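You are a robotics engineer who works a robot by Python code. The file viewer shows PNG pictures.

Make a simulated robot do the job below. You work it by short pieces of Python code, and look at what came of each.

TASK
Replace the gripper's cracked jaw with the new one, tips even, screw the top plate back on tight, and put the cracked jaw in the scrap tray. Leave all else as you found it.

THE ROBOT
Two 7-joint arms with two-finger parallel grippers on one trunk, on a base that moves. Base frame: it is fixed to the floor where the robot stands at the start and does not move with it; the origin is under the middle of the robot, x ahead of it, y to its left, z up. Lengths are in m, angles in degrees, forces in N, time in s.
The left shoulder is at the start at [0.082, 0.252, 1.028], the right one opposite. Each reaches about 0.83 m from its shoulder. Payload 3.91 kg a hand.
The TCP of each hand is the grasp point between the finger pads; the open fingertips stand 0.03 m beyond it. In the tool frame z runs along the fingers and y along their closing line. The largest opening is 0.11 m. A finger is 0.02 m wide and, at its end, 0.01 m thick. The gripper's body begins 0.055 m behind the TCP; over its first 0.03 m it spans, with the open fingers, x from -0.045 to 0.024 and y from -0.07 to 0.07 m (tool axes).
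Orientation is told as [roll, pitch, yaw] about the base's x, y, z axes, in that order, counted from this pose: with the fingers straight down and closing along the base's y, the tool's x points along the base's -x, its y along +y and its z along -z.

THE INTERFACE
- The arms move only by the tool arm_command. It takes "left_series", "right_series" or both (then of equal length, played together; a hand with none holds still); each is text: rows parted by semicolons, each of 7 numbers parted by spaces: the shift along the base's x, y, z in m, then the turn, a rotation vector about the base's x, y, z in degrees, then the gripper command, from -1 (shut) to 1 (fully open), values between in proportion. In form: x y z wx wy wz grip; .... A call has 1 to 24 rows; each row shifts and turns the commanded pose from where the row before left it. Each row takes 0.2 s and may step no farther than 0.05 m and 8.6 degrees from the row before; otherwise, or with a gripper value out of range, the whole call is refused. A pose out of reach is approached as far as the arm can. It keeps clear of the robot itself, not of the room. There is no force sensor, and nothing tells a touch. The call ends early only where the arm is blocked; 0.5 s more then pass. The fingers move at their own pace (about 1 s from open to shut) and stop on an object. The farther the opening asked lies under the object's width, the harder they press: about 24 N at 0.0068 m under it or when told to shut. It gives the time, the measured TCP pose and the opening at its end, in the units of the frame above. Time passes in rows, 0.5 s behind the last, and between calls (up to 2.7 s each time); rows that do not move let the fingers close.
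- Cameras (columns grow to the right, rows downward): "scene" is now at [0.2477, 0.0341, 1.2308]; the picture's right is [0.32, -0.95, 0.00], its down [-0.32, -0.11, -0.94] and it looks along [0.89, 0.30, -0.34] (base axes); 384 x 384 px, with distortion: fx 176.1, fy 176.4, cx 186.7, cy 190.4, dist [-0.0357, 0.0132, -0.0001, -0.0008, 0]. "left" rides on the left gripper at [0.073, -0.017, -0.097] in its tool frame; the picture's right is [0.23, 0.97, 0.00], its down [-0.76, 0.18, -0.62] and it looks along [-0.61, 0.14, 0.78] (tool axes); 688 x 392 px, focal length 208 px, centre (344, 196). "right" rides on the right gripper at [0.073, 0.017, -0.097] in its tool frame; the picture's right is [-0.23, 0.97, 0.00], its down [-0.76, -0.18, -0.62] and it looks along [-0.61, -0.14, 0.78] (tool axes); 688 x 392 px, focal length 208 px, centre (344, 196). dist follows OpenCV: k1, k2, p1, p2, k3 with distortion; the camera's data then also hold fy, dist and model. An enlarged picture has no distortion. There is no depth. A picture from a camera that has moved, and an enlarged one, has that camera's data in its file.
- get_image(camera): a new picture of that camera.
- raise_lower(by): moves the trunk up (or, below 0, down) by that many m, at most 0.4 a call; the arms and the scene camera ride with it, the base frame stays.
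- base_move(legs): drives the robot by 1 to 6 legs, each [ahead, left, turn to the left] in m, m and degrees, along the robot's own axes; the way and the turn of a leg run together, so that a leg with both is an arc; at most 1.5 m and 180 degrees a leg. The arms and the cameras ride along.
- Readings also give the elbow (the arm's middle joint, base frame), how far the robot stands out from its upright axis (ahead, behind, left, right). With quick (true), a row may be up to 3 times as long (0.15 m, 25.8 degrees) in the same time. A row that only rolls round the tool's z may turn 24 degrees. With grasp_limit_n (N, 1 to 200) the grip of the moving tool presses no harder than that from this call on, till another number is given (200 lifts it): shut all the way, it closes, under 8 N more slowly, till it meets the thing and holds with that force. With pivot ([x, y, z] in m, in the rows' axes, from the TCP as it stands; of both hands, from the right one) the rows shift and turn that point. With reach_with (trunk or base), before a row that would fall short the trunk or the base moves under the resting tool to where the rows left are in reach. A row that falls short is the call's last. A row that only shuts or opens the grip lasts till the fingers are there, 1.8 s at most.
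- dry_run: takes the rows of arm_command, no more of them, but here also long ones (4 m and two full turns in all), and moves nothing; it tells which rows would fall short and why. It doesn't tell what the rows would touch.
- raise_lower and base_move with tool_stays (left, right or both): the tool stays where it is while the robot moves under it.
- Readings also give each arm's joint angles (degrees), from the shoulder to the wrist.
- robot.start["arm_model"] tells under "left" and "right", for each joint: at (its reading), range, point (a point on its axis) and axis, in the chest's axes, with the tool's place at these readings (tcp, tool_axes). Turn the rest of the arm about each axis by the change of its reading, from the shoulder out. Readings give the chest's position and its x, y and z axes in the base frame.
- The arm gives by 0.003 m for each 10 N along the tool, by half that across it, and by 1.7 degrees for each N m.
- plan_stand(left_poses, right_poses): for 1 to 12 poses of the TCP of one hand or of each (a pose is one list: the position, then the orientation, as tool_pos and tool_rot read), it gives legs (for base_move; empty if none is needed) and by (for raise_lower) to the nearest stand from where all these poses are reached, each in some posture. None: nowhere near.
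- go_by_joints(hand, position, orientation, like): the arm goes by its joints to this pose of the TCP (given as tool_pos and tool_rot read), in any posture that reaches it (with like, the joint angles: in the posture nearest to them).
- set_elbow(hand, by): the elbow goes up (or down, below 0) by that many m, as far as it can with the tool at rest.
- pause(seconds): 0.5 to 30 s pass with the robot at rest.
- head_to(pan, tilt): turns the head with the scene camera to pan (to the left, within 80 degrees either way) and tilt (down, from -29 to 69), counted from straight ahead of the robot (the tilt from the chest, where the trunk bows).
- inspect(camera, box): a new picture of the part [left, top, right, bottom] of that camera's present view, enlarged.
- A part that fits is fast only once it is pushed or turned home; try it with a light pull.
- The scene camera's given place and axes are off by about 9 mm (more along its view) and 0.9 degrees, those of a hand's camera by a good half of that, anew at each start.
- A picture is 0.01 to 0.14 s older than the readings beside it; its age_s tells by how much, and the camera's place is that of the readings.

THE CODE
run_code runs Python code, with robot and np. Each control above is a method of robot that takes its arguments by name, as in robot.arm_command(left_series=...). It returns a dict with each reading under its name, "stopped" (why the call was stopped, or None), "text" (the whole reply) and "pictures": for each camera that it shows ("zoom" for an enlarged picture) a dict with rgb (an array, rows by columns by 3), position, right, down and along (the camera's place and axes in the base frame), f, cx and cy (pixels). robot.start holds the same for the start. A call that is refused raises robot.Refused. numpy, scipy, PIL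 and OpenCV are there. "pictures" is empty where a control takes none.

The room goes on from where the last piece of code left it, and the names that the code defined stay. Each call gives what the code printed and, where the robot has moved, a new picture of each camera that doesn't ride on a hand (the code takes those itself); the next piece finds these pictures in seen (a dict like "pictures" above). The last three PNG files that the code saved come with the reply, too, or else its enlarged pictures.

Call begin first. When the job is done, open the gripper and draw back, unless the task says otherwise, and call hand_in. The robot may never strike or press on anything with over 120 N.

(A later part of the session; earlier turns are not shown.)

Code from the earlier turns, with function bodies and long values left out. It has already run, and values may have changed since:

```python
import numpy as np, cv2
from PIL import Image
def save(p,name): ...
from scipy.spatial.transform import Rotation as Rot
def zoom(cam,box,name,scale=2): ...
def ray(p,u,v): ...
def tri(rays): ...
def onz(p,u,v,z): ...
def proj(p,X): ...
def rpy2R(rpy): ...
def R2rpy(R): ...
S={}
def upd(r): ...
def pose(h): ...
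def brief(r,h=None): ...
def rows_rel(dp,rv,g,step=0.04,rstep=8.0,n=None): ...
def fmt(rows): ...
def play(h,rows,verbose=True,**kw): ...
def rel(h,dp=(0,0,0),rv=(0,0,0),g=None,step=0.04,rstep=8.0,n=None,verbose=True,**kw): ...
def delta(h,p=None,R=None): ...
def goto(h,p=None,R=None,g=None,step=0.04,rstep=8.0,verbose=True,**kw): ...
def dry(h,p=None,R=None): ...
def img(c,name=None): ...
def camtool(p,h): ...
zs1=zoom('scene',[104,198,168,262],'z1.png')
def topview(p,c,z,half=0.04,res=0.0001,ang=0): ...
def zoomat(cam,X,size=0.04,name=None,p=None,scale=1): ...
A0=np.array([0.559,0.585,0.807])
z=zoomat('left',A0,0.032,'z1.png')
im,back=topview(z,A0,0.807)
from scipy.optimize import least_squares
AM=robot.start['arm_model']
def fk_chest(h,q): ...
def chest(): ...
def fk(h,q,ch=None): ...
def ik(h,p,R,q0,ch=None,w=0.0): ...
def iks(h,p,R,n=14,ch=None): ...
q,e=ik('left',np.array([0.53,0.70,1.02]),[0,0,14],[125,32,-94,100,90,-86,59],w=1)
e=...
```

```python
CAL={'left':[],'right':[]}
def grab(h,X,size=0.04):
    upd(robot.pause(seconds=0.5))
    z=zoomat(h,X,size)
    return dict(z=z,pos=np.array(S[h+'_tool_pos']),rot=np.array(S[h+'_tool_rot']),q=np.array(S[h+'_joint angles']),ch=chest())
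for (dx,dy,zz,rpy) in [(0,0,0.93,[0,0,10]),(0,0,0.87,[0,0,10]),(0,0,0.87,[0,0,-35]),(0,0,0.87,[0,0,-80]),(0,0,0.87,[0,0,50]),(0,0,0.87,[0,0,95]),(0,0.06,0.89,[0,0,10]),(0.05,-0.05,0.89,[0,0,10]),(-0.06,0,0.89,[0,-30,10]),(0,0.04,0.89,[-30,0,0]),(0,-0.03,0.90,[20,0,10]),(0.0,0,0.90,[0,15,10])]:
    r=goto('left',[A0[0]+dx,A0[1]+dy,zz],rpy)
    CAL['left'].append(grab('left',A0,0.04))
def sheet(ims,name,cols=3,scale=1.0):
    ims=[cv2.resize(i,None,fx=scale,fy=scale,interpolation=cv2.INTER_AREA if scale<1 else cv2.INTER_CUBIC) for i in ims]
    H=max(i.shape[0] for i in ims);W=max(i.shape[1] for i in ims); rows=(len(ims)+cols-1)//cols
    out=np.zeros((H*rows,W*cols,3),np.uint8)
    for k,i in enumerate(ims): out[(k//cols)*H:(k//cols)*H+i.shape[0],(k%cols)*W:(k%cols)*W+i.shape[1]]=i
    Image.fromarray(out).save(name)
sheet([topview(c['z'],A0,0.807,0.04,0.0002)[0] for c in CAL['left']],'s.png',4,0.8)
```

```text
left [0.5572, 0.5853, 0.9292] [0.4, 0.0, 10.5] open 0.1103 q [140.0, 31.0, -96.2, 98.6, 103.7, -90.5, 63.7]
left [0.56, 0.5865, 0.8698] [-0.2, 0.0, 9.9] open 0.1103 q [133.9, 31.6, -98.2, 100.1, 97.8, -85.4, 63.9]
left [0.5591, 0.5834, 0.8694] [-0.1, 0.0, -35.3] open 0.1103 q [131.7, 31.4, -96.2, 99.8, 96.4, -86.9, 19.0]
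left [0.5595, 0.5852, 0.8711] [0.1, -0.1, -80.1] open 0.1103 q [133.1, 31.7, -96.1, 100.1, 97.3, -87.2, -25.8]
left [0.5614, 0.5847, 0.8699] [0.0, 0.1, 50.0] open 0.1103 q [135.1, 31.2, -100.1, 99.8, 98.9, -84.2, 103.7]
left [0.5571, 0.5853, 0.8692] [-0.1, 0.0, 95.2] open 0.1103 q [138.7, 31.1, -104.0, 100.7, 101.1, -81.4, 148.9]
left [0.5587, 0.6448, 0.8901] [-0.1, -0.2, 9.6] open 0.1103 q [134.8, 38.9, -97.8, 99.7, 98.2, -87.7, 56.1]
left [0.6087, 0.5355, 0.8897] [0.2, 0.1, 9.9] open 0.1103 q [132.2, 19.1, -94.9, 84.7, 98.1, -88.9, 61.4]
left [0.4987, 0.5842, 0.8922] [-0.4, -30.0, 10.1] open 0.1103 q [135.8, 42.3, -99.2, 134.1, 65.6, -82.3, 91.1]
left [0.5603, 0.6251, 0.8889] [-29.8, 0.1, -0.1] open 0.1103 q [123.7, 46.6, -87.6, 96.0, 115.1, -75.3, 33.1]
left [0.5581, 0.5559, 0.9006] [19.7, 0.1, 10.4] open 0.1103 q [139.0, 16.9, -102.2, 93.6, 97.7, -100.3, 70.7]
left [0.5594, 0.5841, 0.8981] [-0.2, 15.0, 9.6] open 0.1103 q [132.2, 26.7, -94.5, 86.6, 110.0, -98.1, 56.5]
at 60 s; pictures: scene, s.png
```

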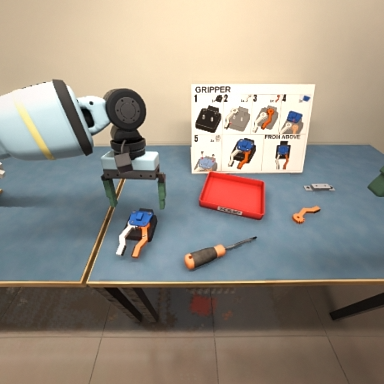

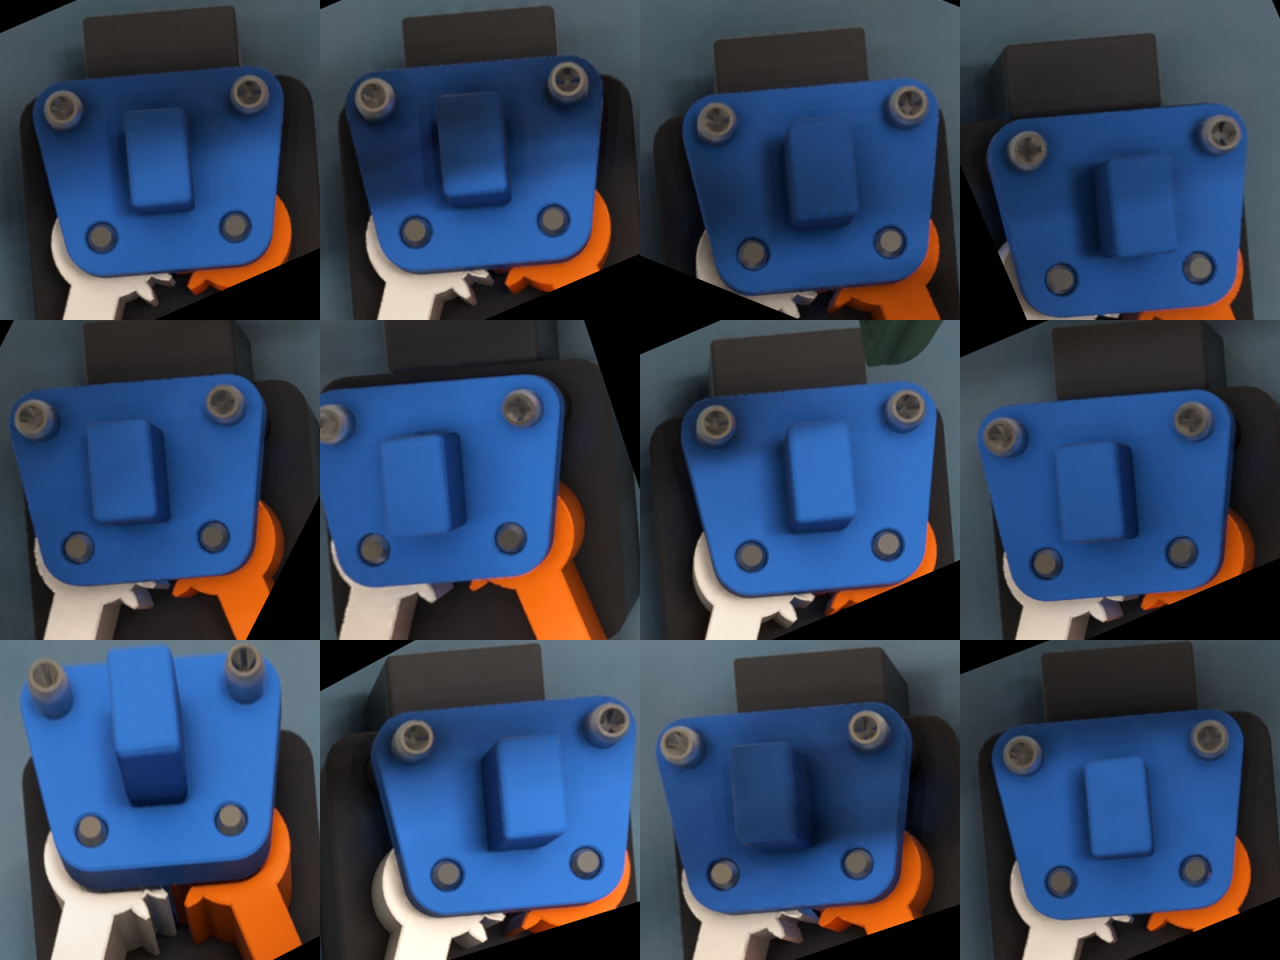

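```python
from scipy.ndimage import map_coordinates, gaussian_filter
from scipy.optimize import minimize
def fitcircle(ch,j0,i0,r0,sign=-1,sig=1.5,srch=10,rr=0.15):
    g=gaussian_filter(ch.astype(float),sig); th=np.linspace(0,2*np.pi,90,endpoint=False); c,s=np.cos(th),np.sin(th)
    def sc(x):
        j,i,r=x
        a=map_coordinates(g,[i+(r+1.5)*s,j+(r+1.5)*c],order=1,mode='nearest');b=map_coordinates(g,[i+(r-1.5)*s,j+(r-1.5)*c],order=1,mode='nearest')
        d=sign*(a-b); return -np.mean(np.sign(d)*np.sqrt(np.abs(d)))
    best=min(((sc((j0+a,i0+b,r0*k)),(j0+a,i0+b,r0*k)) for a in np.arange(-srch,srch+1,2) for b in np.arange(-srch,srch+1,2) for k in (1-rr,1-rr/2,1,1+rr/2,1+rr)))
    x0=np.array(best[1]); o=minimize(sc,x0,method='Nelder-Mead',options=dict(initial_simplex=np.vstack([x0,x0+np.eye(3)]),xatol=.05,fatol=1e-3))
    return o.x,-o.fun
def circ(z,X,rad,sign=-1,chan=lambda im:im[...,0],srch=10,rr=0.15,res=0.0001,half=None):
    half=half or rad+srch*res+0.003
    im,back=topview(z,X,X[2],half,res); n=im.shape[0]
    x,s=fitcircle(chan(im.astype(float)),n/2,n/2,rad/res,sign,srch=srch,rr=rr)
    v=im.copy(); cv2.circle(v,(int(round(x[0]*16)),int(round(x[1]*16))),int(round(x[2]*16)),(0,255,0),1,cv2.LINE_AA,4)
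    P=back(x[0],x[1]); return P,x[2]*res,s,v
clk=[[(62,108),(249,92),(101,237),(235,226)],[(374,96),(568,80),(414,232),(553,219)],[(716,120),(908,103),(752,254),(890,241)],[(1027,149),(1222,132),(1061,279),(1198,267)],
[(34,418),(224,401),(77,547),(213,536)],[(330,422),(519,408),(373,548),(509,537)],[(715,422),(907,407),(751,556),(888,544)],[(1001,436),(1191,419),(1045,563),(1181,551)],
[(47,676),(244,659),(90,829),(230,817)],[(414,737),(611,720),(447,873),(586,862)],[(679,744),(867,727),(721,873),(856,863)],[(1022,753),(1210,738),(1060,882),(1194,870)]]
def detect(cals,clk,cols=4):
    vs=[]
    for k,(c,cl) in enumerate(zip(cals,clk)):
        c['uv']=[]
        for m,(j,i) in enumerate(cl):
            j-=320*(k%cols); i-=320*(k//cols)
            X=A0+np.array([(160-i)*0.00025,(160-j)*0.00025,0])
            P,r,s,v=circ(c['z'],X,0.0042 if m<2 else 0.0025,srch=6,rr=0.08,half=0.007)
            c['uv'].append(proj(c['z'],P)); vs.append(v)
    return vs
vs=detect(CAL['left'],clk); sheet(vs,'s.png',8)
```

```text
at 60 s; pictures: s.png
```

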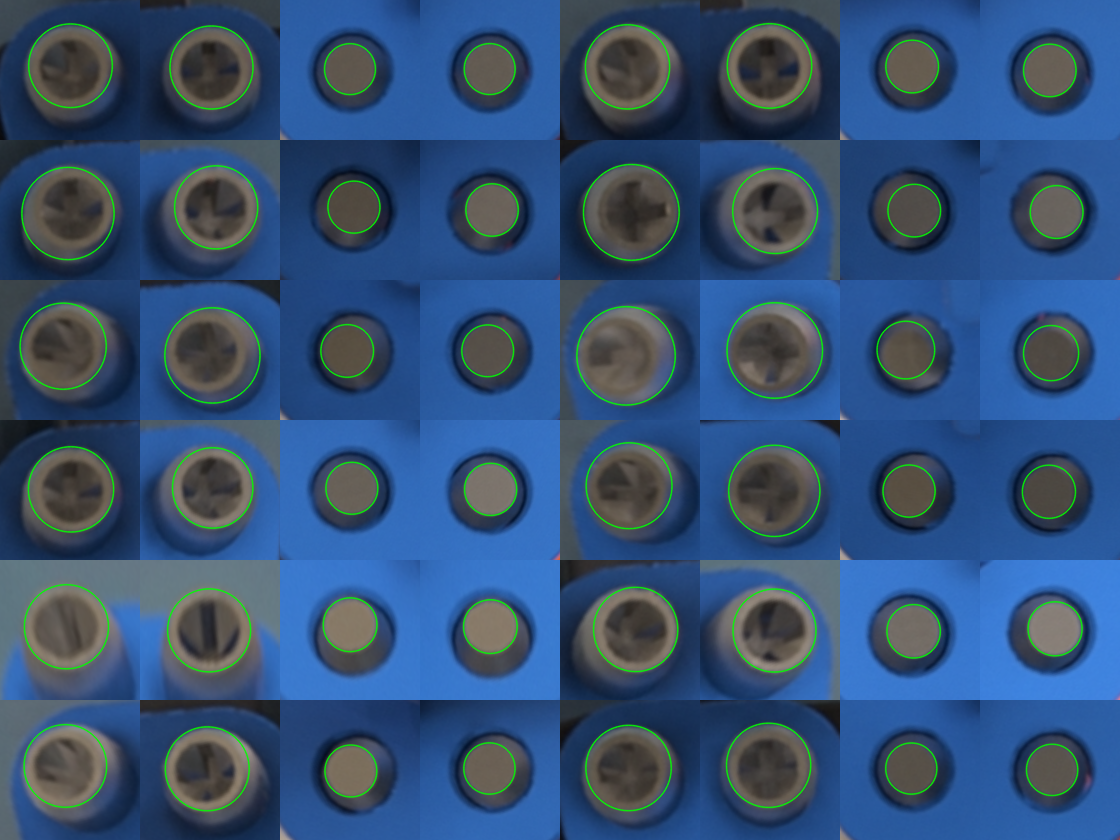

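```python
def detect(cals,clk,cols=4):
    vs=[]
    for k,(c,cl) in enumerate(zip(cals,clk)):
        c['uv']=[]
        for m,(j,i) in enumerate(cl):
            j-=320*(k%cols); i-=320*(k//cols)
            X=A0+np.array([(160-i)*0.00025,(160-j)*0.00025,0])
            P,r,s,v=circ(c['z'],X,0.0031 if m<2 else 0.0026,sign=1 if m<2 else -1,srch=8,rr=0.04,half=0.007)
            c['uv'].append(proj(c['z'],P)); vs.append(v)
    return vs
vs=detect(CAL['left'],clk); sheet(vs,'s.png',8)
def camR(p): return np.array([p['right'],p['down'],p['along']]).T
def ortho(R):
    u,s,vt=np.linalg.svd(R); return u@vt
def corr(p,d):
    q=dict(p); R=ortho(camR(p)); q['position']=np.array(p['position'])+R@d[:3]
    R2=R@Rot.from_rotvec(d[3:6]).as_matrix(); q['right'],q['down'],q['along']=R2.T; return q
def bundle(cals,mode='cam'):
    def f(x):
        d=x[:6]; P=x[6:].reshape(-1,3); res=[]
        for c in cals:
            q=corr(c['z'],d)
            for m,uv in enumerate(c['uv']):
                dist=(P[m]-q['position'])@q['along']
                res+=list((proj(q,P[m])-uv)/q['f']*dist*1000)
        return np.r_[res,d[:3]/0.005*0.2,d[3:]/0.01*0.2]
    x0=np.r_[np.zeros(6),np.tile(A0,4)]
    s=least_squares(f,x0,loss='soft_l1',f_scale=0.3,x_scale=0.001)
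    return s
s=bundle(CAL['left']); print(s.x[:3]*1000,np.degrees(s.x[3:6])); print(s.x[6:].reshape(-1,3)); print(np.round(s.fun[:-6].reshape(-1,8),2))
for c in CAL['left']:
    R=rpy2R(c['rot']); pf,Rf,_=fk('left',c['q'],c['ch'])
    print(R.T@(c['z']['position']-c['pos'])*1000, Rf.T@(c['z']['position']-pf)*1000, Rot.from_matrix(R.T@ortho(camR(c['z']))).as_euler('xyz',degrees=True))
```

```text
[ 6.7457  2.619  -0.9051] [ 0.2143  0.1043 -0.4433]
[[0.5657 0.6132 0.8222]
 [0.5696 0.569  0.8227]
 [0.536  0.6044 0.8192]
 [0.5389 0.5723 0.8194]]
[[ 0.19  0.92  0.06  0.92  0.21  0.77  0.09  0.79]
 [-0.33 -0.59 -0.12 -0.49 -0.36 -0.44 -0.2  -0.34]
 [ 1.02 -0.49  0.83 -0.47  0.95 -0.64  0.85 -0.65]
 [ 0.12  0.25  0.2   0.13  0.3   0.12  0.32  0.03]
 [-0.72  0.49 -0.95  0.32 -0.51  0.34 -0.69  0.22]
 [ 1.55  0.26  1.72  0.67  1.67  0.26  1.23  0.4 ]
 [-0.16 -0.    0.    0.   -0.19  0.09 -0.04  0.13]
 [ 0.12  0.06  0.04  0.04  0.07  0.06  0.12 -0.04]
 [ 0.3  -0.34  0.21 -0.09  0.16 -0.17  0.13 -0.06]
 [-0.46  0.24 -0.51  0.23 -0.58  0.19 -0.54  0.23]
 [-0.16 -0.83 -0.26 -0.8  -0.13 -0.97 -0.24 -0.94]
 [-0.16 -0.05 -0.4  -0.27 -0.05 -0.29 -0.23 -0.43]]
[ 73.1521 -17.862  -96.3227] [ 73.1042 -17.3624 -96.583 ] [-38.561    0.0553  76.8866]
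[ 73.3618 -18.1937 -97.6371] [ 73.295  -17.3367 -98.0362] [-38.688   -0.0135  76.8753]
[ 71.7592 -17.6268 -97.6694] [ 70.2159 -17.1336 -97.5096] [-38.5819   0.001   76.6938]
[ 73.0528 -17.307  -97.0276] [ 72.3906 -18.5052 -97.4325] [-38.5742   0.0001  76.9585]
[ 73.3123 -15.1763 -94.8447] [ 72.3542 -16.4184 -95.6506] [-38.5997   0.0077  76.9258]
[ 72.1859 -17.6997 -97.3693] [ 72.8416 -18.4651 -96.8772] [-38.3303  -0.0115  76.9676]
[ 74.0115 -15.785  -97.1866] [ 72.1247 -16.1789 -96.6092] [-38.5885  -0.1081  76.8987]
[ 72.5784 -18.4289 -97.2323] [ 71.9511 -18.0614 -95.8667] [-38.6334   0.0581  76.8836]
[ 73.6572 -17.3631 -95.879 ] [ 72.9271 -17.7515 -96.4685] [-38.6345   0.1     76.7747]
[ 73.9    -15.1685 -96.2257] [ 72.2323 -16.2425 -96.5668] [-38.5995  -0.1405  76.8965]
[ 71.6899 -17.2037 -96.5398] [ 73.6269 -16.6954 -97.0896] [-38.693   -0.1127  76.9298]
[ 71.7489 -16.0904 -96.2838] [ 72.7999 -16.3085 -95.5535] [-38.583    0.0864  76.7611]
at 60 s; pictures: s.png
```

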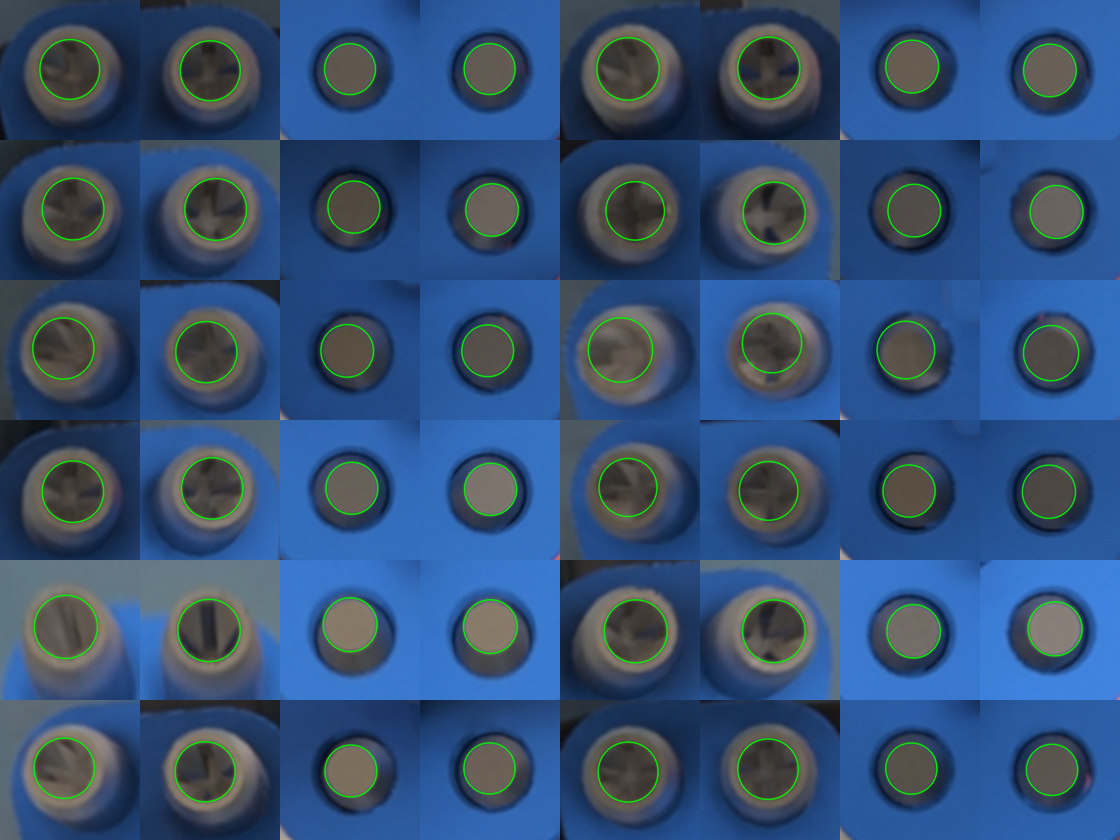

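```python
A1=np.array([0.553,0.590,0.82])
goto('left',[0.53,0.70,0.97],[0,0,14]); goto('left',[0.47,0.85,1.0],[0,0,14])
print(dry('right',[0.55,0.56,0.95],[0,0,20]))
goto('right',[0.56,0.30,0.98],[0,0,20])
for (dx,dy,zz,rpy) in [(0,-0.02,0.94,[0,0,20]),(0,0,0.885,[0,0,20]),(0,0,0.885,[0,0,60]),(0,0,0.885,[0,0,-30]),(0,0,0.885,[0,0,-80]),(0,0,0.885,[0,0,-130]),(0,0,0.885,[0,0,-175]),(0,-0.03,0.90,[0,0,-90]),(0,-0.06,0.90,[30,0,-0.]),(0.03,-0.05,0.90,[0,0,10]),(-0.06,0,0.90,[0,-25,30]),(-0.02,0.03,0.91,[0,0,10])]:
    r=goto('right',[A1[0]+dx,A1[1]+dy,zz],rpy)
    if 'out of reach' in r['text']: break
    CAL['right'].append(grab('right',A1,0.04))
sheet([topview(c['z'],A1,0.82,0.04,0.0002)[0] for c in CAL['right']],'s.png',4,0.8)
```

```text
left [0.5297, 0.7003, 0.971] [0.1, -0.3, 14.0] open 0.1103 q [139.5, 47.1, -89.8, 100.7, 102.7, -99.5, 55.1]
left [0.471, 0.8509, 0.9997] [0.1, -0.2, 14.0] open 0.1103 q [144.8, 65.1, -88.9, 96.5, 101.1, -108.4, 33.8]
every row is in reach
right [0.5589, 0.3019, 0.9785] [-0.2, -0.1, 19.9] open 0.1101 q [139.9, 37.7, -83.0, 111.3, -72.4, 100.6, -110.3]
right [0.5532, 0.569, 0.9412] [-0.2, 0.0, 19.9] open 0.1101 q [136.2, -8.7, -87.1, 64.7, -79.8, 96.0, -112.1]
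right [0.5534, 0.5904, 0.8854] [-0.3, 0.2, 19.9] open 0.1101 q [131.5, -12.8, -89.6, 60.2, -83.6, 92.7, -113.1]
right [0.5536, 0.5899, 0.8856] [0.3, -0.3, 60.2] open 0.1101 q [130.7, -12.3, -88.3, 60.9, -84.9, 93.0, -153.2]
right [0.5547, 0.5906, 0.8838] [-0.1, -0.1, -29.8] open 0.1101 q [129.1, -12.6, -87.8, 60.4, -86.6, 93.4, -63.3]
right [0.553, 0.5888, 0.8851] [0.0, 0.0, -80.5] open 0.1101 q [129.7, -12.2, -88.3, 61.2, -85.6, 93.1, -12.4]
right [0.5515, 0.5918, 0.885] [-0.1, 0.0, -129.8] open 0.1101 q [130.7, -12.6, -88.0, 60.9, -85.1, 93.4, 37.1]
right [0.5515, 0.5882, 0.8851] [-0.1, -0.3, -175.3] open 0.1101 q [131.2, -11.9, -88.7, 61.7, -84.0, 92.9, 82.8]
right [0.5535, 0.5595, 0.9004] [0.0, 0.5, -89.6] open 0.1101 q [131.0, -6.1, -85.5, 70.0, -85.4, 95.3, -0.2]
right [0.5522, 0.5303, 0.9013] [30.1, -0.2, 0.0] open 0.1101 q [122.5, 15.6, -79.7, 99.0, -94.4, 70.0, -82.9]
right [0.5822, 0.5403, 0.901] [0.0, 0.2, 9.9] open 0.1101 q [130.6, -3.2, -87.3, 68.6, -84.8, 94.6, -104.3]
right [0.493, 0.5896, 0.899] [-0.1, -24.9, 30.0] open 0.1101 q [135.2, -7.0, -92.0, 93.2, -104.2, 83.8, -94.5]
right [0.5138, 0.6054, 0.9045] [1.1, -12.6, 20.0] open 0.1101 q [133.3, -11.6, -88.6, 75.9, -93.6, 88.7, -98.9]
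  !! right hand out of reach, approached as far as the arm can: row 3 (row 3: the arm would meet the robot's body; short by 0.013 m and 8.0 degrees)
at 91 s; pictures: scene, s.png
```

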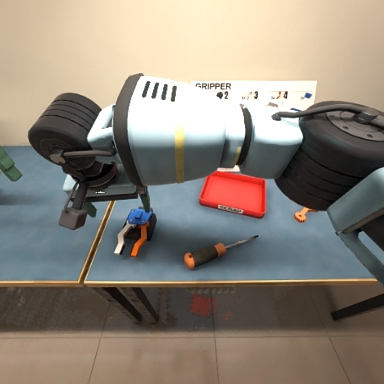

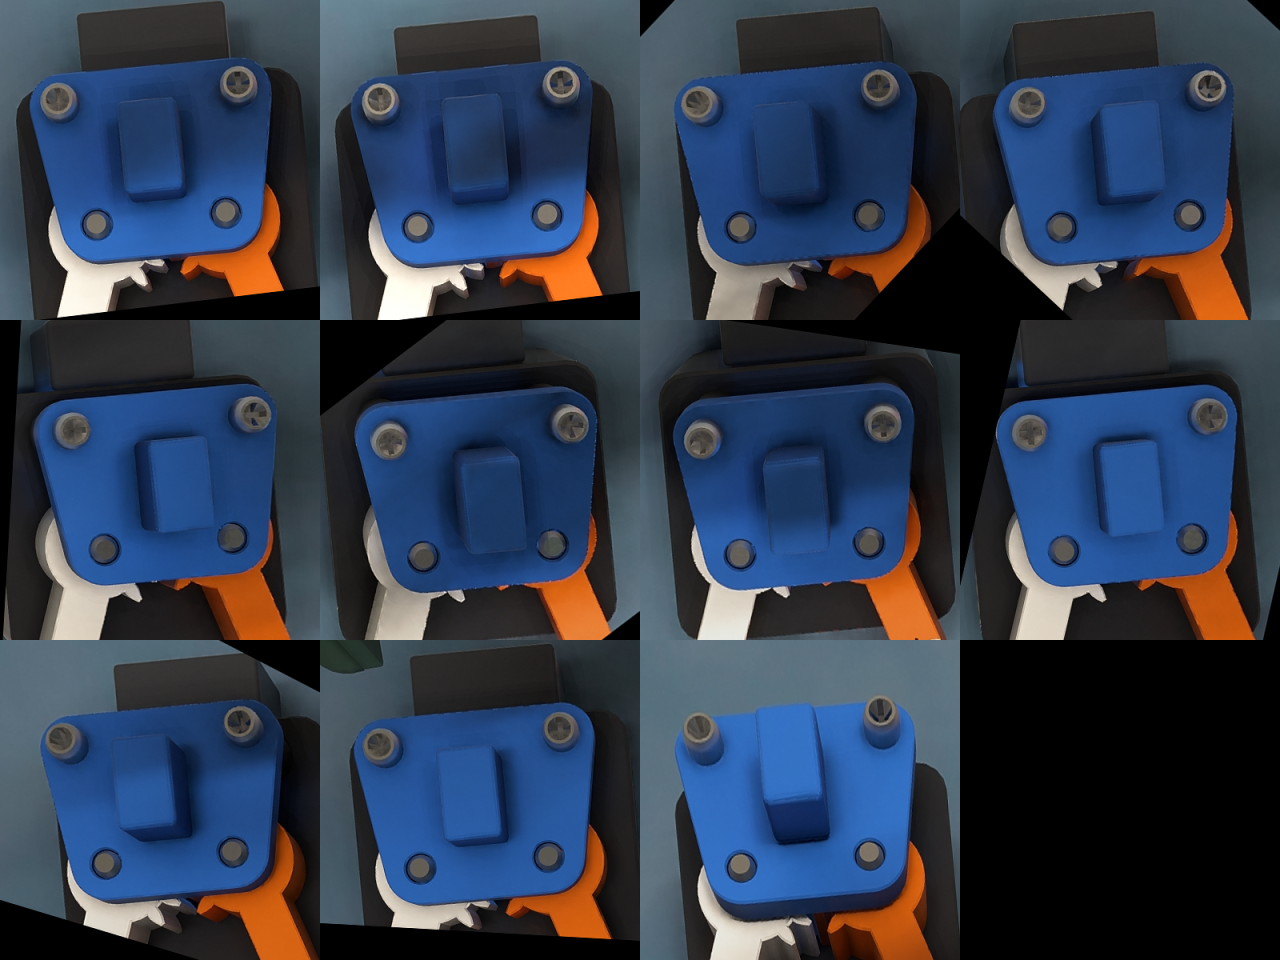

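```python
clkR=[[(57,100),(238,84),(96,224),(226,212)],[(379,100),(562,84),(417,227),(547,214)],[(697,104),(878,87),(739,227),(869,214)],[(1028,103),(1210,85),(1061,227),(1190,215)],
[(73,429),(254,414),(104,549),(233,537)],[(389,442),(572,426),(423,556),(551,544)],[(701,442),(883,425),(739,553),(869,542)],[(1030,432),(1211,416),(1064,551),(1192,538)],
[(61,738),(240,721),(105,863),(233,851)],[(378,746),(560,730),(419,868),(548,856)],[(699,727),(880,709),(740,864),(869,852)]]
def detect(cals,clk,A,rs,rp,cols=4):
    vs=[]
    for k,(c,cl) in enumerate(zip(cals,clk)):
        c['uv']=[]
        for m,(j,i) in enumerate(cl):
            j-=320*(k%cols); i-=320*(k//cols)
            X=A+np.array([(160-i)*0.00025,(160-j)*0.00025,0])
            P,r,s,v=circ(c['z'],X,rs if m<2 else rp,sign=1 if m<2 else -1,srch=6,rr=0.04,half=0.007)
            c['uv'].append(proj(c['z'],P)); vs.append(v)
    return vs
vs=detect(CAL['right'],clkR,A1,0.0029,0.0024); sheet(vs,'s.png',8)
# nominal camera in tool
NOM={}
for h in CAL:
    ts=[];Rs=[]
    for c in CAL[h]:
        R=rpy2R(c['rot']); ts.append(R.T@(c['z']['position']-c['pos'])); Rs.append(R.T@ortho(camR(c['z'])))
    NOM[h]=(np.mean(ts,0),ortho(np.mean(Rs,0))); print(h,NOM[h][0]*1000,np.std(ts,0)*1000,Rot.from_matrix(NOM[h][1]).as_euler('xyz',degrees=True))
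def fuse(h,z,pos,rot,q=None,ch=None):
    t,Rc=NOM[h]; R1=rpy2R(rot); R2=ortho(camR(z))@Rc.T
    R=ortho(R1+R2); p2=z['position']-R@t
    return (np.array(pos)+p2)/2,R
for h in CAL:
    for c in CAL[h]:
        c['T']=fuse(h,c['z'],c['pos'],c['rot'])
    print(h,'fk-fused',np.array([fk(h,c['q'],c['ch'])[0]-c['T'][0] for c in CAL[h]]).std(0)*1000,'read-fused',np.array([c['pos']-c['T'][0] for c in CAL[h]]).std(0)*1000)
def camof(z,T,he):
    q=dict(z); p,R=T; q['position']=p+R@he[0]; q['right'],q['down'],q['along']=(R@he[1]).T; return q
def mkhe(h,d): return (NOM[h][0]+d[:3],NOM[h][1]@Rot.from_rotvec(d[3:6]).as_matrix())
allv=[(h,c) for h in('left','right') for c in CAL[h]]
def f(x):
    he={'left':mkhe('left',x[:6]),'right':mkhe('right',x[6:12])}; P=x[12:24].reshape(-1,3); L=x[24:].reshape(-1,6); res=[]
    for (h,c),l in zip(allv,L):
        T=(c['T'][0]+l[:3],Rot.from_rotvec(l[3:]).as_matrix()@c['T'][1]); q=camof(c['z'],T,he[h])
        for m,uv in enumerate(c['uv']):
            dist=(P[m]-q['position'])@q['along']
            res+=list((proj(q,P[m])-uv)/q['f']*dist/(0.00012 if m<2 else 0.00007))
    return np.r_[res,(L[:,:3]/0.00045).ravel(),(L[:,3:]/np.radians(0.1)).ravel(),x[0:3]/.004,x[6:9]/.004,x[3:6]/.007,x[9:12]/.007]
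x0=np.r_[np.zeros(12),s.x[6:],np.zeros(6*len(allv))]
sb=least_squares(f,x0,loss='soft_l1',f_scale=2,x_scale=0.001,max_nfev=30)
x=sb.x; HE={'left':mkhe('left',x[:6]),'right':mkhe('right',x[6:12])}; PTS=x[12:24].reshape(-1,3)
cov=np.linalg.inv(sb.jac.T@sb.jac); sd=np.sqrt(np.diag(cov))
print(x[:3]*1e3,np.degrees(x[3:6]),x[6:9]*1e3,np.degrees(x[9:12])); print(sd[:3]*1e3,np.degrees(sd[3:6]),sd[6:9]*1e3,np.degrees(sd[9:12]),sd[12:15]*1e3)
print(PTS); print(np.sqrt(np.mean(sb.fun[:8*len(allv)]**2)), x[24:].reshape(-1,6)[:,:3].std(0)*1e3)
print(np.linalg.norm(PTS[0]-PTS[1]),np.linalg.norm(PTS[2]-PTS[3]),np.degrees(np.arctan2(*(PTS[0]-PTS[1])[[1,0]]))-90,np.degrees(np.arctan2(*(PTS[2]-PTS[3])[[1,0]]))-90)
```

```text
left [ 72.8675 -16.9921 -96.6848] [0.815  1.0933 0.7944] [-38.5889  -0.0065  76.871 ]
right [ 73.0865  16.925  -97.7499] [0.8176 0.6374 1.0832] [-38.5621  -0.009  103.102 ]
left fk-fused [1.0273 0.4631 0.5556] read-fused [0.4367 0.4554 0.4434]
right fk-fused [0.7508 0.427  1.0043] read-fused [0.3607 0.3136 0.5278]
[-0.7785  6.2228 -1.4037] [ 0.2237  0.404  -0.1705] [-0.2486 -0.9509  2.4427] [0.1795 0.1961 0.2425]
[0.4555 0.4658 0.8159] [0.1326 0.1476 0.1498] [0.5047 0.5055 0.8469] [0.1398 0.1631 0.1474] [0.1702 0.1828 0.4979]
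[[0.5657 0.6133 0.8228]
 [0.5696 0.5696 0.8228]
 [0.5362 0.6047 0.8197]
 [0.5391 0.5728 0.8197]]
0.6751793598102677 [0.2594 0.395  0.2839]
0.04396673788097194 0.03194815236572288 5.08622418016482 5.095566476438648
at 91 s; pictures: s.png
```

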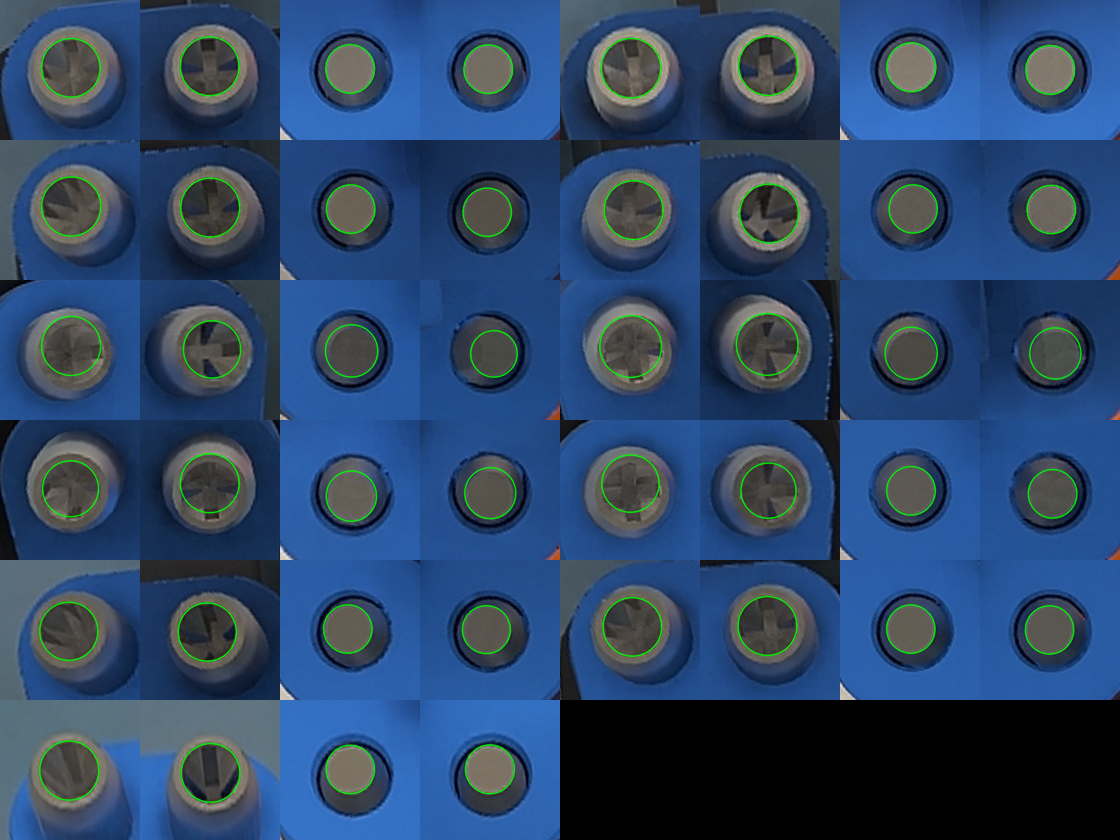

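```python
def calib(h,z):
    T=fuse(h,z,S[h+'_tool_pos'],S[h+'_tool_rot']); q=camof(z,T,HE[h]); q['T']=T; return q
def shot(h,X=None,size=0.04,name=None,scale=1):
    p=calib(h,img(h))
    if X is None:
        if name: save(p,name)
        return p
    return calib(h,zoomat(h,X,size,name,p,scale))
def grid(im,back,step=0.01,ang=0):
    im=im.copy(); n=im.shape[0]; a=back(0,0); b=back(n,n)
    for x in np.arange(np.ceil(b[0]/step),np.floor(a[0]/step)+1)*step:
        i=int(round((a[0]-x)/(a[0]-b[0])*n)); cv2.line(im,(0,i),(12,i),(255,255,0),1); cv2.putText(im,'%.3f'%x,(14,i+4),0,0.35,(255,255,0),1)
    for y in np.arange(np.ceil(b[1]/step),np.floor(a[1]/step)+1)*step:
        j=int(round((a[1]-y)/(a[1]-b[1])*n)); cv2.line(im,(j,0),(j,12),(255,255,0),1); cv2.putText(im,'%.3f'%y,(j-16,24),0,0.35,(255,255,0),1)
    return im
def tv(z,c,zz,half,res,name,ang=0):
    im,back=topview(z,c,zz,half,res,ang); Image.fromarray(grid(im,back) if ang==0 else im).save(name); return back
goto('right',[0.55,0.56,0.90],[0,0,10]); goto('right',[0.565,0.575,0.89],[0,0,-8])
J0=np.array([0.51,0.585,0.81])
v1=shot('right',J0,0.075,'z1.png')
goto('right',[0.50,0.50,0.88],[25,0,60])
v2=shot('right',J0,0.06,'z2.png')
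```

```text
right [0.5493, 0.5592, 0.9002] [0.0, 0.0, 9.8] open 0.1101 q [130.4, -6.4, -86.6, 70.3, -85.2, 94.7, -99.3]
right [0.5658, 0.5764, 0.8898] [-0.3, 0.3, -7.6] open 0.1101 q [129.8, -10.1, -87.7, 61.8, -85.7, 94.0, -86.6]
right [0.4999, 0.498, 0.8796] [25.4, -0.2, 59.8] open 0.1101 q [116.6, 11.3, -76.7, 91.6, -76.2, 87.5, -145.7]
at 96 s; pictures: scene, z1.png, z2.png
```

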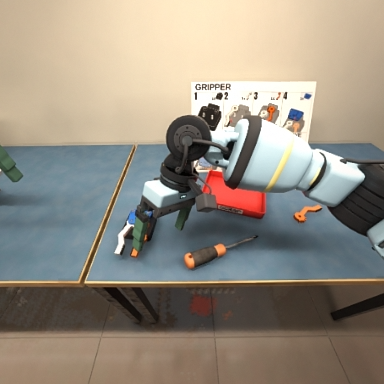

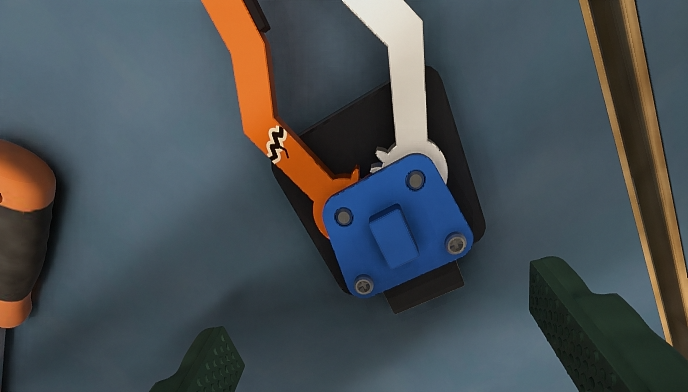

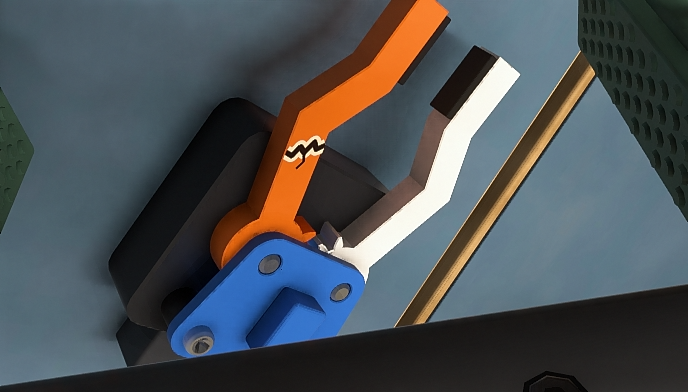

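```python
goto('right',[0.50,0.50,0.91],[25,0,60]); goto('right',[0.52,0.57,0.90],[0,0,5])
v3=shot('right',[0.50,0.585,0.81],0.065,'z1.png')
print('orange elbow outer',tri([ray(v1,244,132),ray(v2,303,110)]))
print('white elbow outer',tri([ray(v1,422,21),ray(v2,448,201)]))
print('white elbow inner',tri([ray(v1,388,46),ray(v2,424,187)]))
b=tv(v3,[0.51,0.587],0.812,0.075,0.00015,'t.png')
```

```text
right [0.4982, 0.5012, 0.9111] [25.0, 0.1, 59.7] open 0.1101 q [119.4, 10.1, -74.8, 90.2, -73.9, 90.2, -144.5]
right [0.5211, 0.5705, 0.8996] [-0.5, -0.1, 4.8] open 0.1101 q [130.6, -8.2, -87.1, 72.9, -84.6, 94.1, -89.8]
orange elbow outer (array([0.4974, 0.549 , 0.8125]), [0.000678715751902574, 0.0006787157519026049])
white elbow outer (array([0.4914, 0.6212, 0.8119]), [0.0003204885989827878, 0.00032048859898287004])
white elbow inner (array([0.4931, 0.6086, 0.811 ]), [0.0006232295671478192, 0.0006232295671477368])
at 98 s; pictures: scene, z1.png, t.png
```

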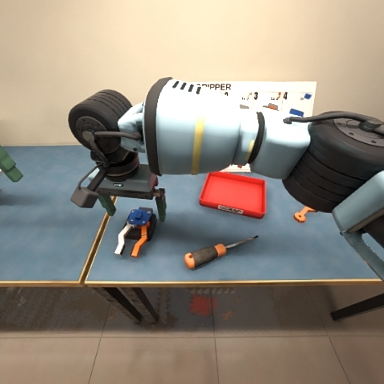

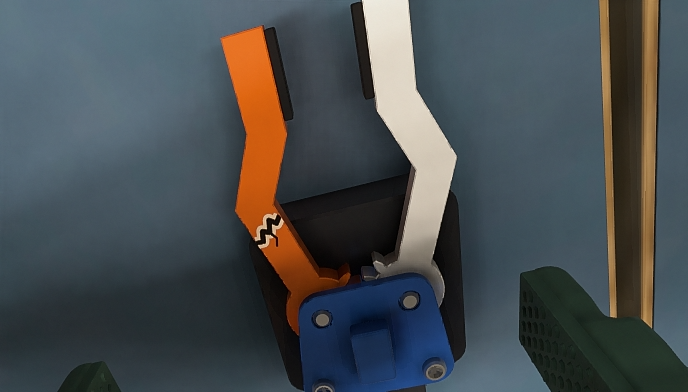

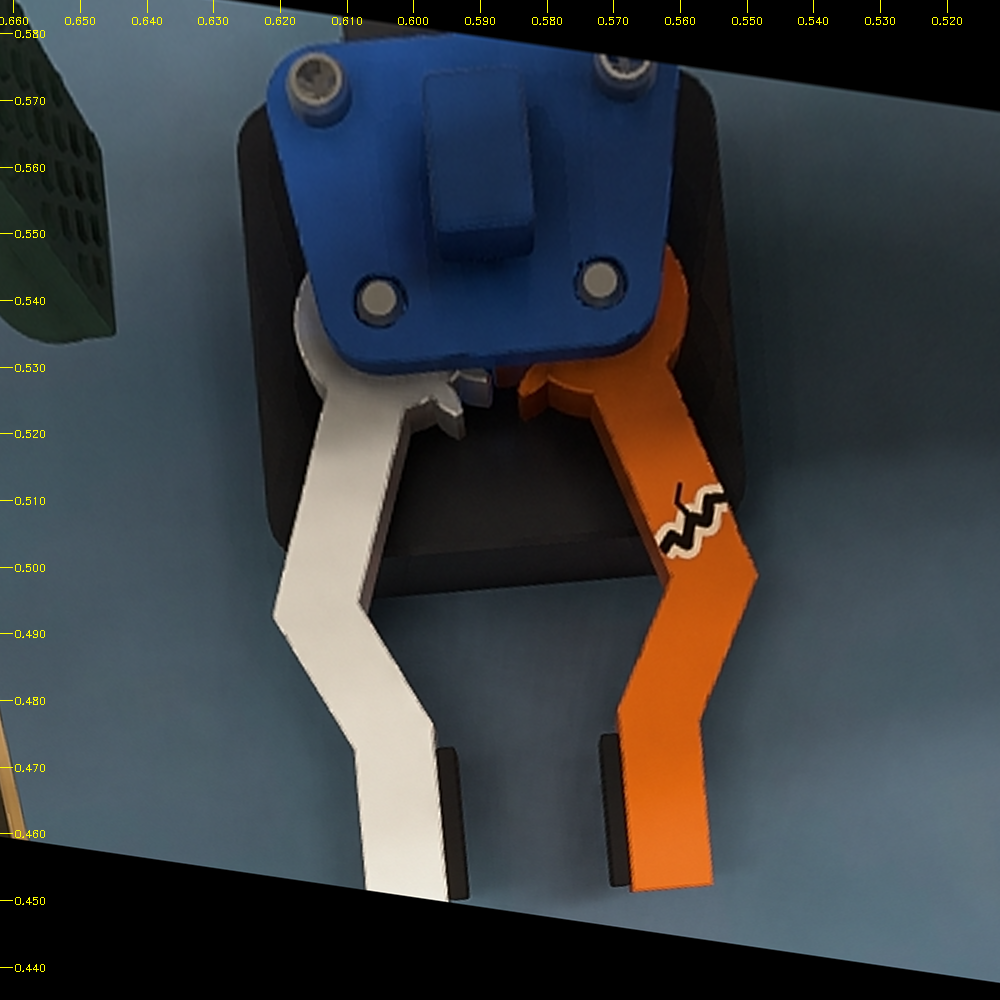

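```python
goto('right',[0.56,0.40,0.92],[0,0,30])
D0=np.array([0.535,0.36,0.79])
d1=shot('right',D0,0.09,'z1.png')
goto('right',[0.53,0.30,0.90],[0,0,-40])
d2=shot('right',None,0.09,'z2.png')
d2z=shot('right',D0,0.12,'z3.png')
```

```text
right [0.561, 0.3998, 0.9201] [0.4, 0.3, 30.5] open 0.1101 q [130.2, 21.9, -83.7, 101.5, -82.3, 97.0, -116.5]
right [0.5299, 0.3003, 0.8994] [0.0, 0.1, -40.2] open 0.1101 q [134.2, 39.9, -88.1, 121.5, -79.4, 92.9, -44.0]
at 102 s; pictures: scene, z1.png, z2.png, z3.png
```

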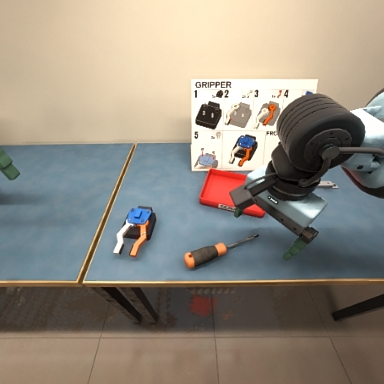

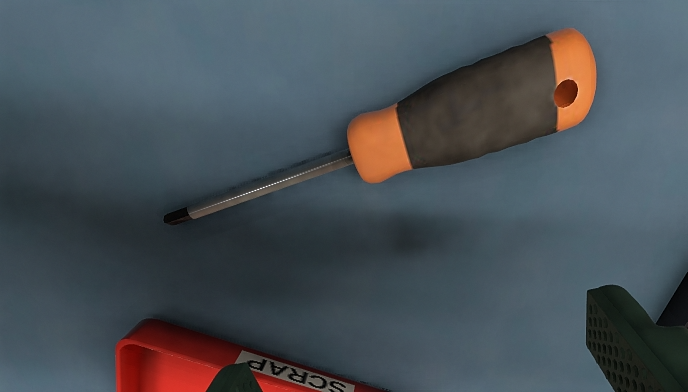

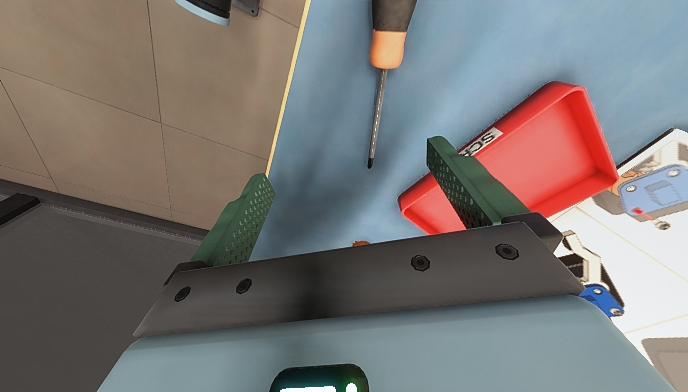

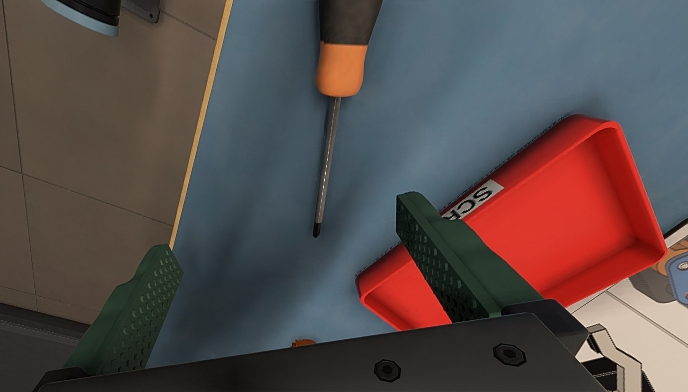

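```python
goto('right',[0.54,0.40,0.90],[0,0,120])
d3=shot('right',D0,0.10,'z1.png')
goto('right',[0.70,0.15,0.92],[0,0,10])
N0=np.array([0.70,0.125,0.785])
goto('right',[0.71,0.125,0.87],[0,0,10])
n1=shot('right',N0,0.055,'z2.png')
goto('right',[0.71,0.125,0.87],[0,0,-80])
n2=shot('right',N0,0.055,'z3.png')
```

```text
right [0.538, 0.3808, 0.9014] [-0.1, -0.4, 91.5] open 0.1101 q [121.6, 24.1, -75.0, 109.5, -87.9, 103.6, -172.7]
  !! right hand out of reach, approached as far as the arm can: row 18 (row 18: joint 7 at its end (1 is at the shoulder); short by 0.004 m and 6.0 degrees)
right [0.7, 0.1499, 0.9194] [0.0, 0.0, 10.0] open 0.1101 q [126.9, 52.7, -77.5, 92.6, -87.9, 104.1, -136.0]
right [0.7107, 0.1241, 0.8708] [0.1, 0.0, 10.1] open 0.1101 q [120.9, 55.4, -79.2, 91.6, -91.7, 97.9, -140.6]
right [0.7095, 0.1264, 0.8696] [0.0, 0.1, -80.3] open 0.1101 q [119.2, 55.2, -77.2, 91.9, -92.6, 98.7, -49.9]
at 113 s; pictures: scene, z1.png, z2.png, z3.png
```

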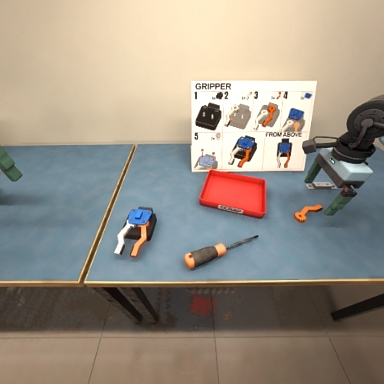

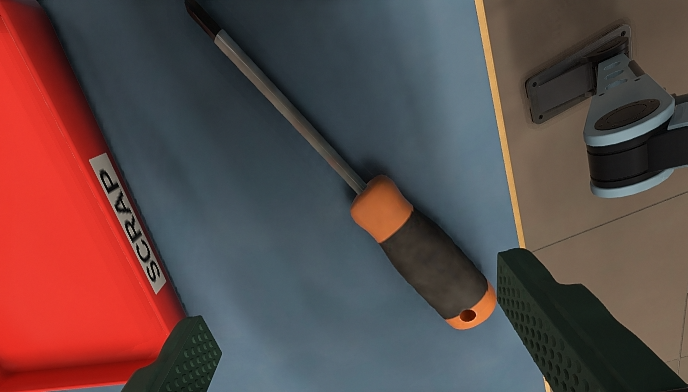

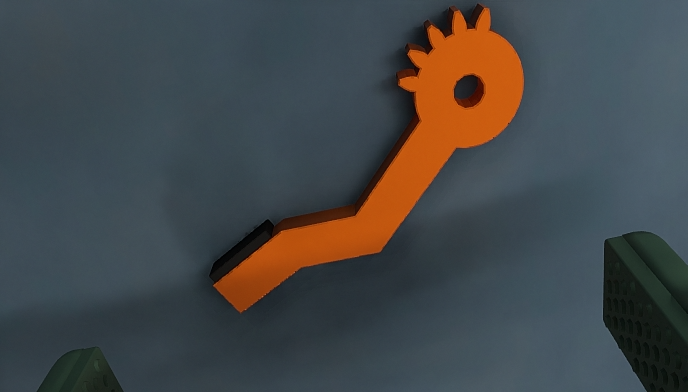

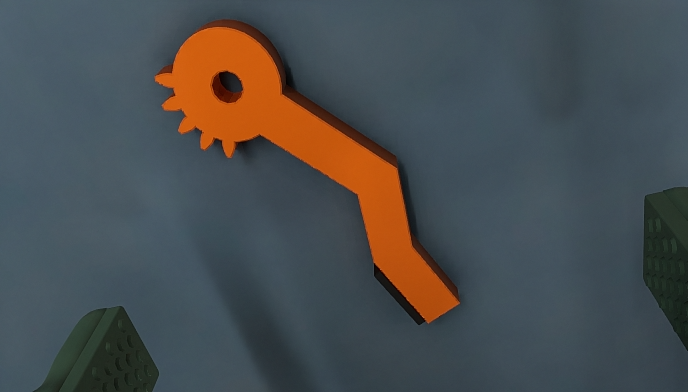

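```python
print('hole',tri([ray(n1,469,91),ray(n2,227,86.5)]))
print('elbow out',tri([ray(n1,380,252),ray(n2,398,167)]))
print('elbow in',tri([ray(n1,356,215),ray(n2,358,194)]))
print('tip out',tri([ray(n1,241,312),ray(n2,459,303)]))
print('tip in',tri([ray(n1,213.5,285),ray(n2,427,323)]))
print('tip out bottom',tri([ray(n1,356,204),ray(n2,358,194)]))
print('drv tip',tri([ray(d1,164,219),ray(d2z,316,237),ray(d3,187,0)]))
print('drv black',tri([ray(d1,189,213),ray(d2z,318,222),ray(d3,217,35)]))
print('drv shaft root',tri([ray(d1,352,157),ray(d3,364,192)]))
print('drv hole',tri([ray(d1,566,93),ray(d3,468,315)]))
print('drv grey front',tri([ray(d1,405,136),ray(d2z,343,44),ray(d3,398,226)]))
tv(d1,[0.535,0.365],0.793,0.12,0.00025,'t.png')
goto('right',[0.78,0.07,0.88],[0,0,-80]); goto('right',[0.82,0.055,0.87],[0,0,-70])
H0=np.array([0.83,0.05,0.79])
h1=shot('right',H0,0.04,'z1.png')
goto('right',[0.81,0.055,0.87],[0,0,30])
h2=shot('right',H0,0.04,'z2.png')
```

```text
hole (array([0.6741, 0.1573, 0.7901]), [0.0002926542071056736, 0.00029265420710543664])
elbow out (array([0.7152, 0.1344, 0.7899]), [0.00027255520531195153, 0.00027255520531193527])
elbow in (array([0.704 , 0.1278, 0.7902]), [0.0004243394097941499, 0.0004243394097942623])
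tip out (array([0.7319, 0.0915, 0.7907]), [0.0002523350602064368, 0.00025233506020647367])
tip in (array([0.7222, 0.085 , 0.791 ]), [9.837101124012864e-05, 9.837101124012894e-05])
tip out bottom (array([0.703 , 0.1272, 0.7867]), [0.0015302862674774157, 0.0015302862674773437])
drv tip (array([0.5822, 0.2792, 0.7874]), [0.0006703082585200114, 0.0006999071346361748, 0.0002071479893052692])
drv black (array([0.5743, 0.2915, 0.7894]), [0.0005053905824749043, 0.000554578825505847, 7.472556505180365e-05])
drv shaft root (array([0.5259, 0.3624, 0.7981]), [0.000590293091472019, 0.00059029309147198])
drv hole (array([0.4791, 0.4361, 0.8121]), [0.00042032624290803727, 0.0004203262429079758])
drv grey front (array([0.5116, 0.3812, 0.8012]), [0.0011451180500714813, 0.0011210406171016146, 0.0005313698565181896])
right [0.7792, 0.0699, 0.8788] [-0.4, -0.1, -79.7] open 0.1101 q [121.7, 50.6, -78.3, 69.2, -94.9, 99.0, -68.6]
right [0.821, 0.0536, 0.8714] [0.2, 0.2, -69.8] open 0.1101 q [122.4, 43.8, -79.1, 52.0, -96.9, 96.5, -88.9]
right [0.8114, 0.0549, 0.8685] [0.1, -0.3, 16.4] open 0.1101 q [123.9, 46.5, -82.9, 56.9, -93.8, 95.2, -172.5]
  !! right hand out of reach, approached as far as the arm can: row 12 (row 12: joint 7 at its end (1 is at the shoulder); short by 0.001 m and 6.0 degrees)
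at 117 s; pictures: scene, t.png, z1.png, z2.png
```

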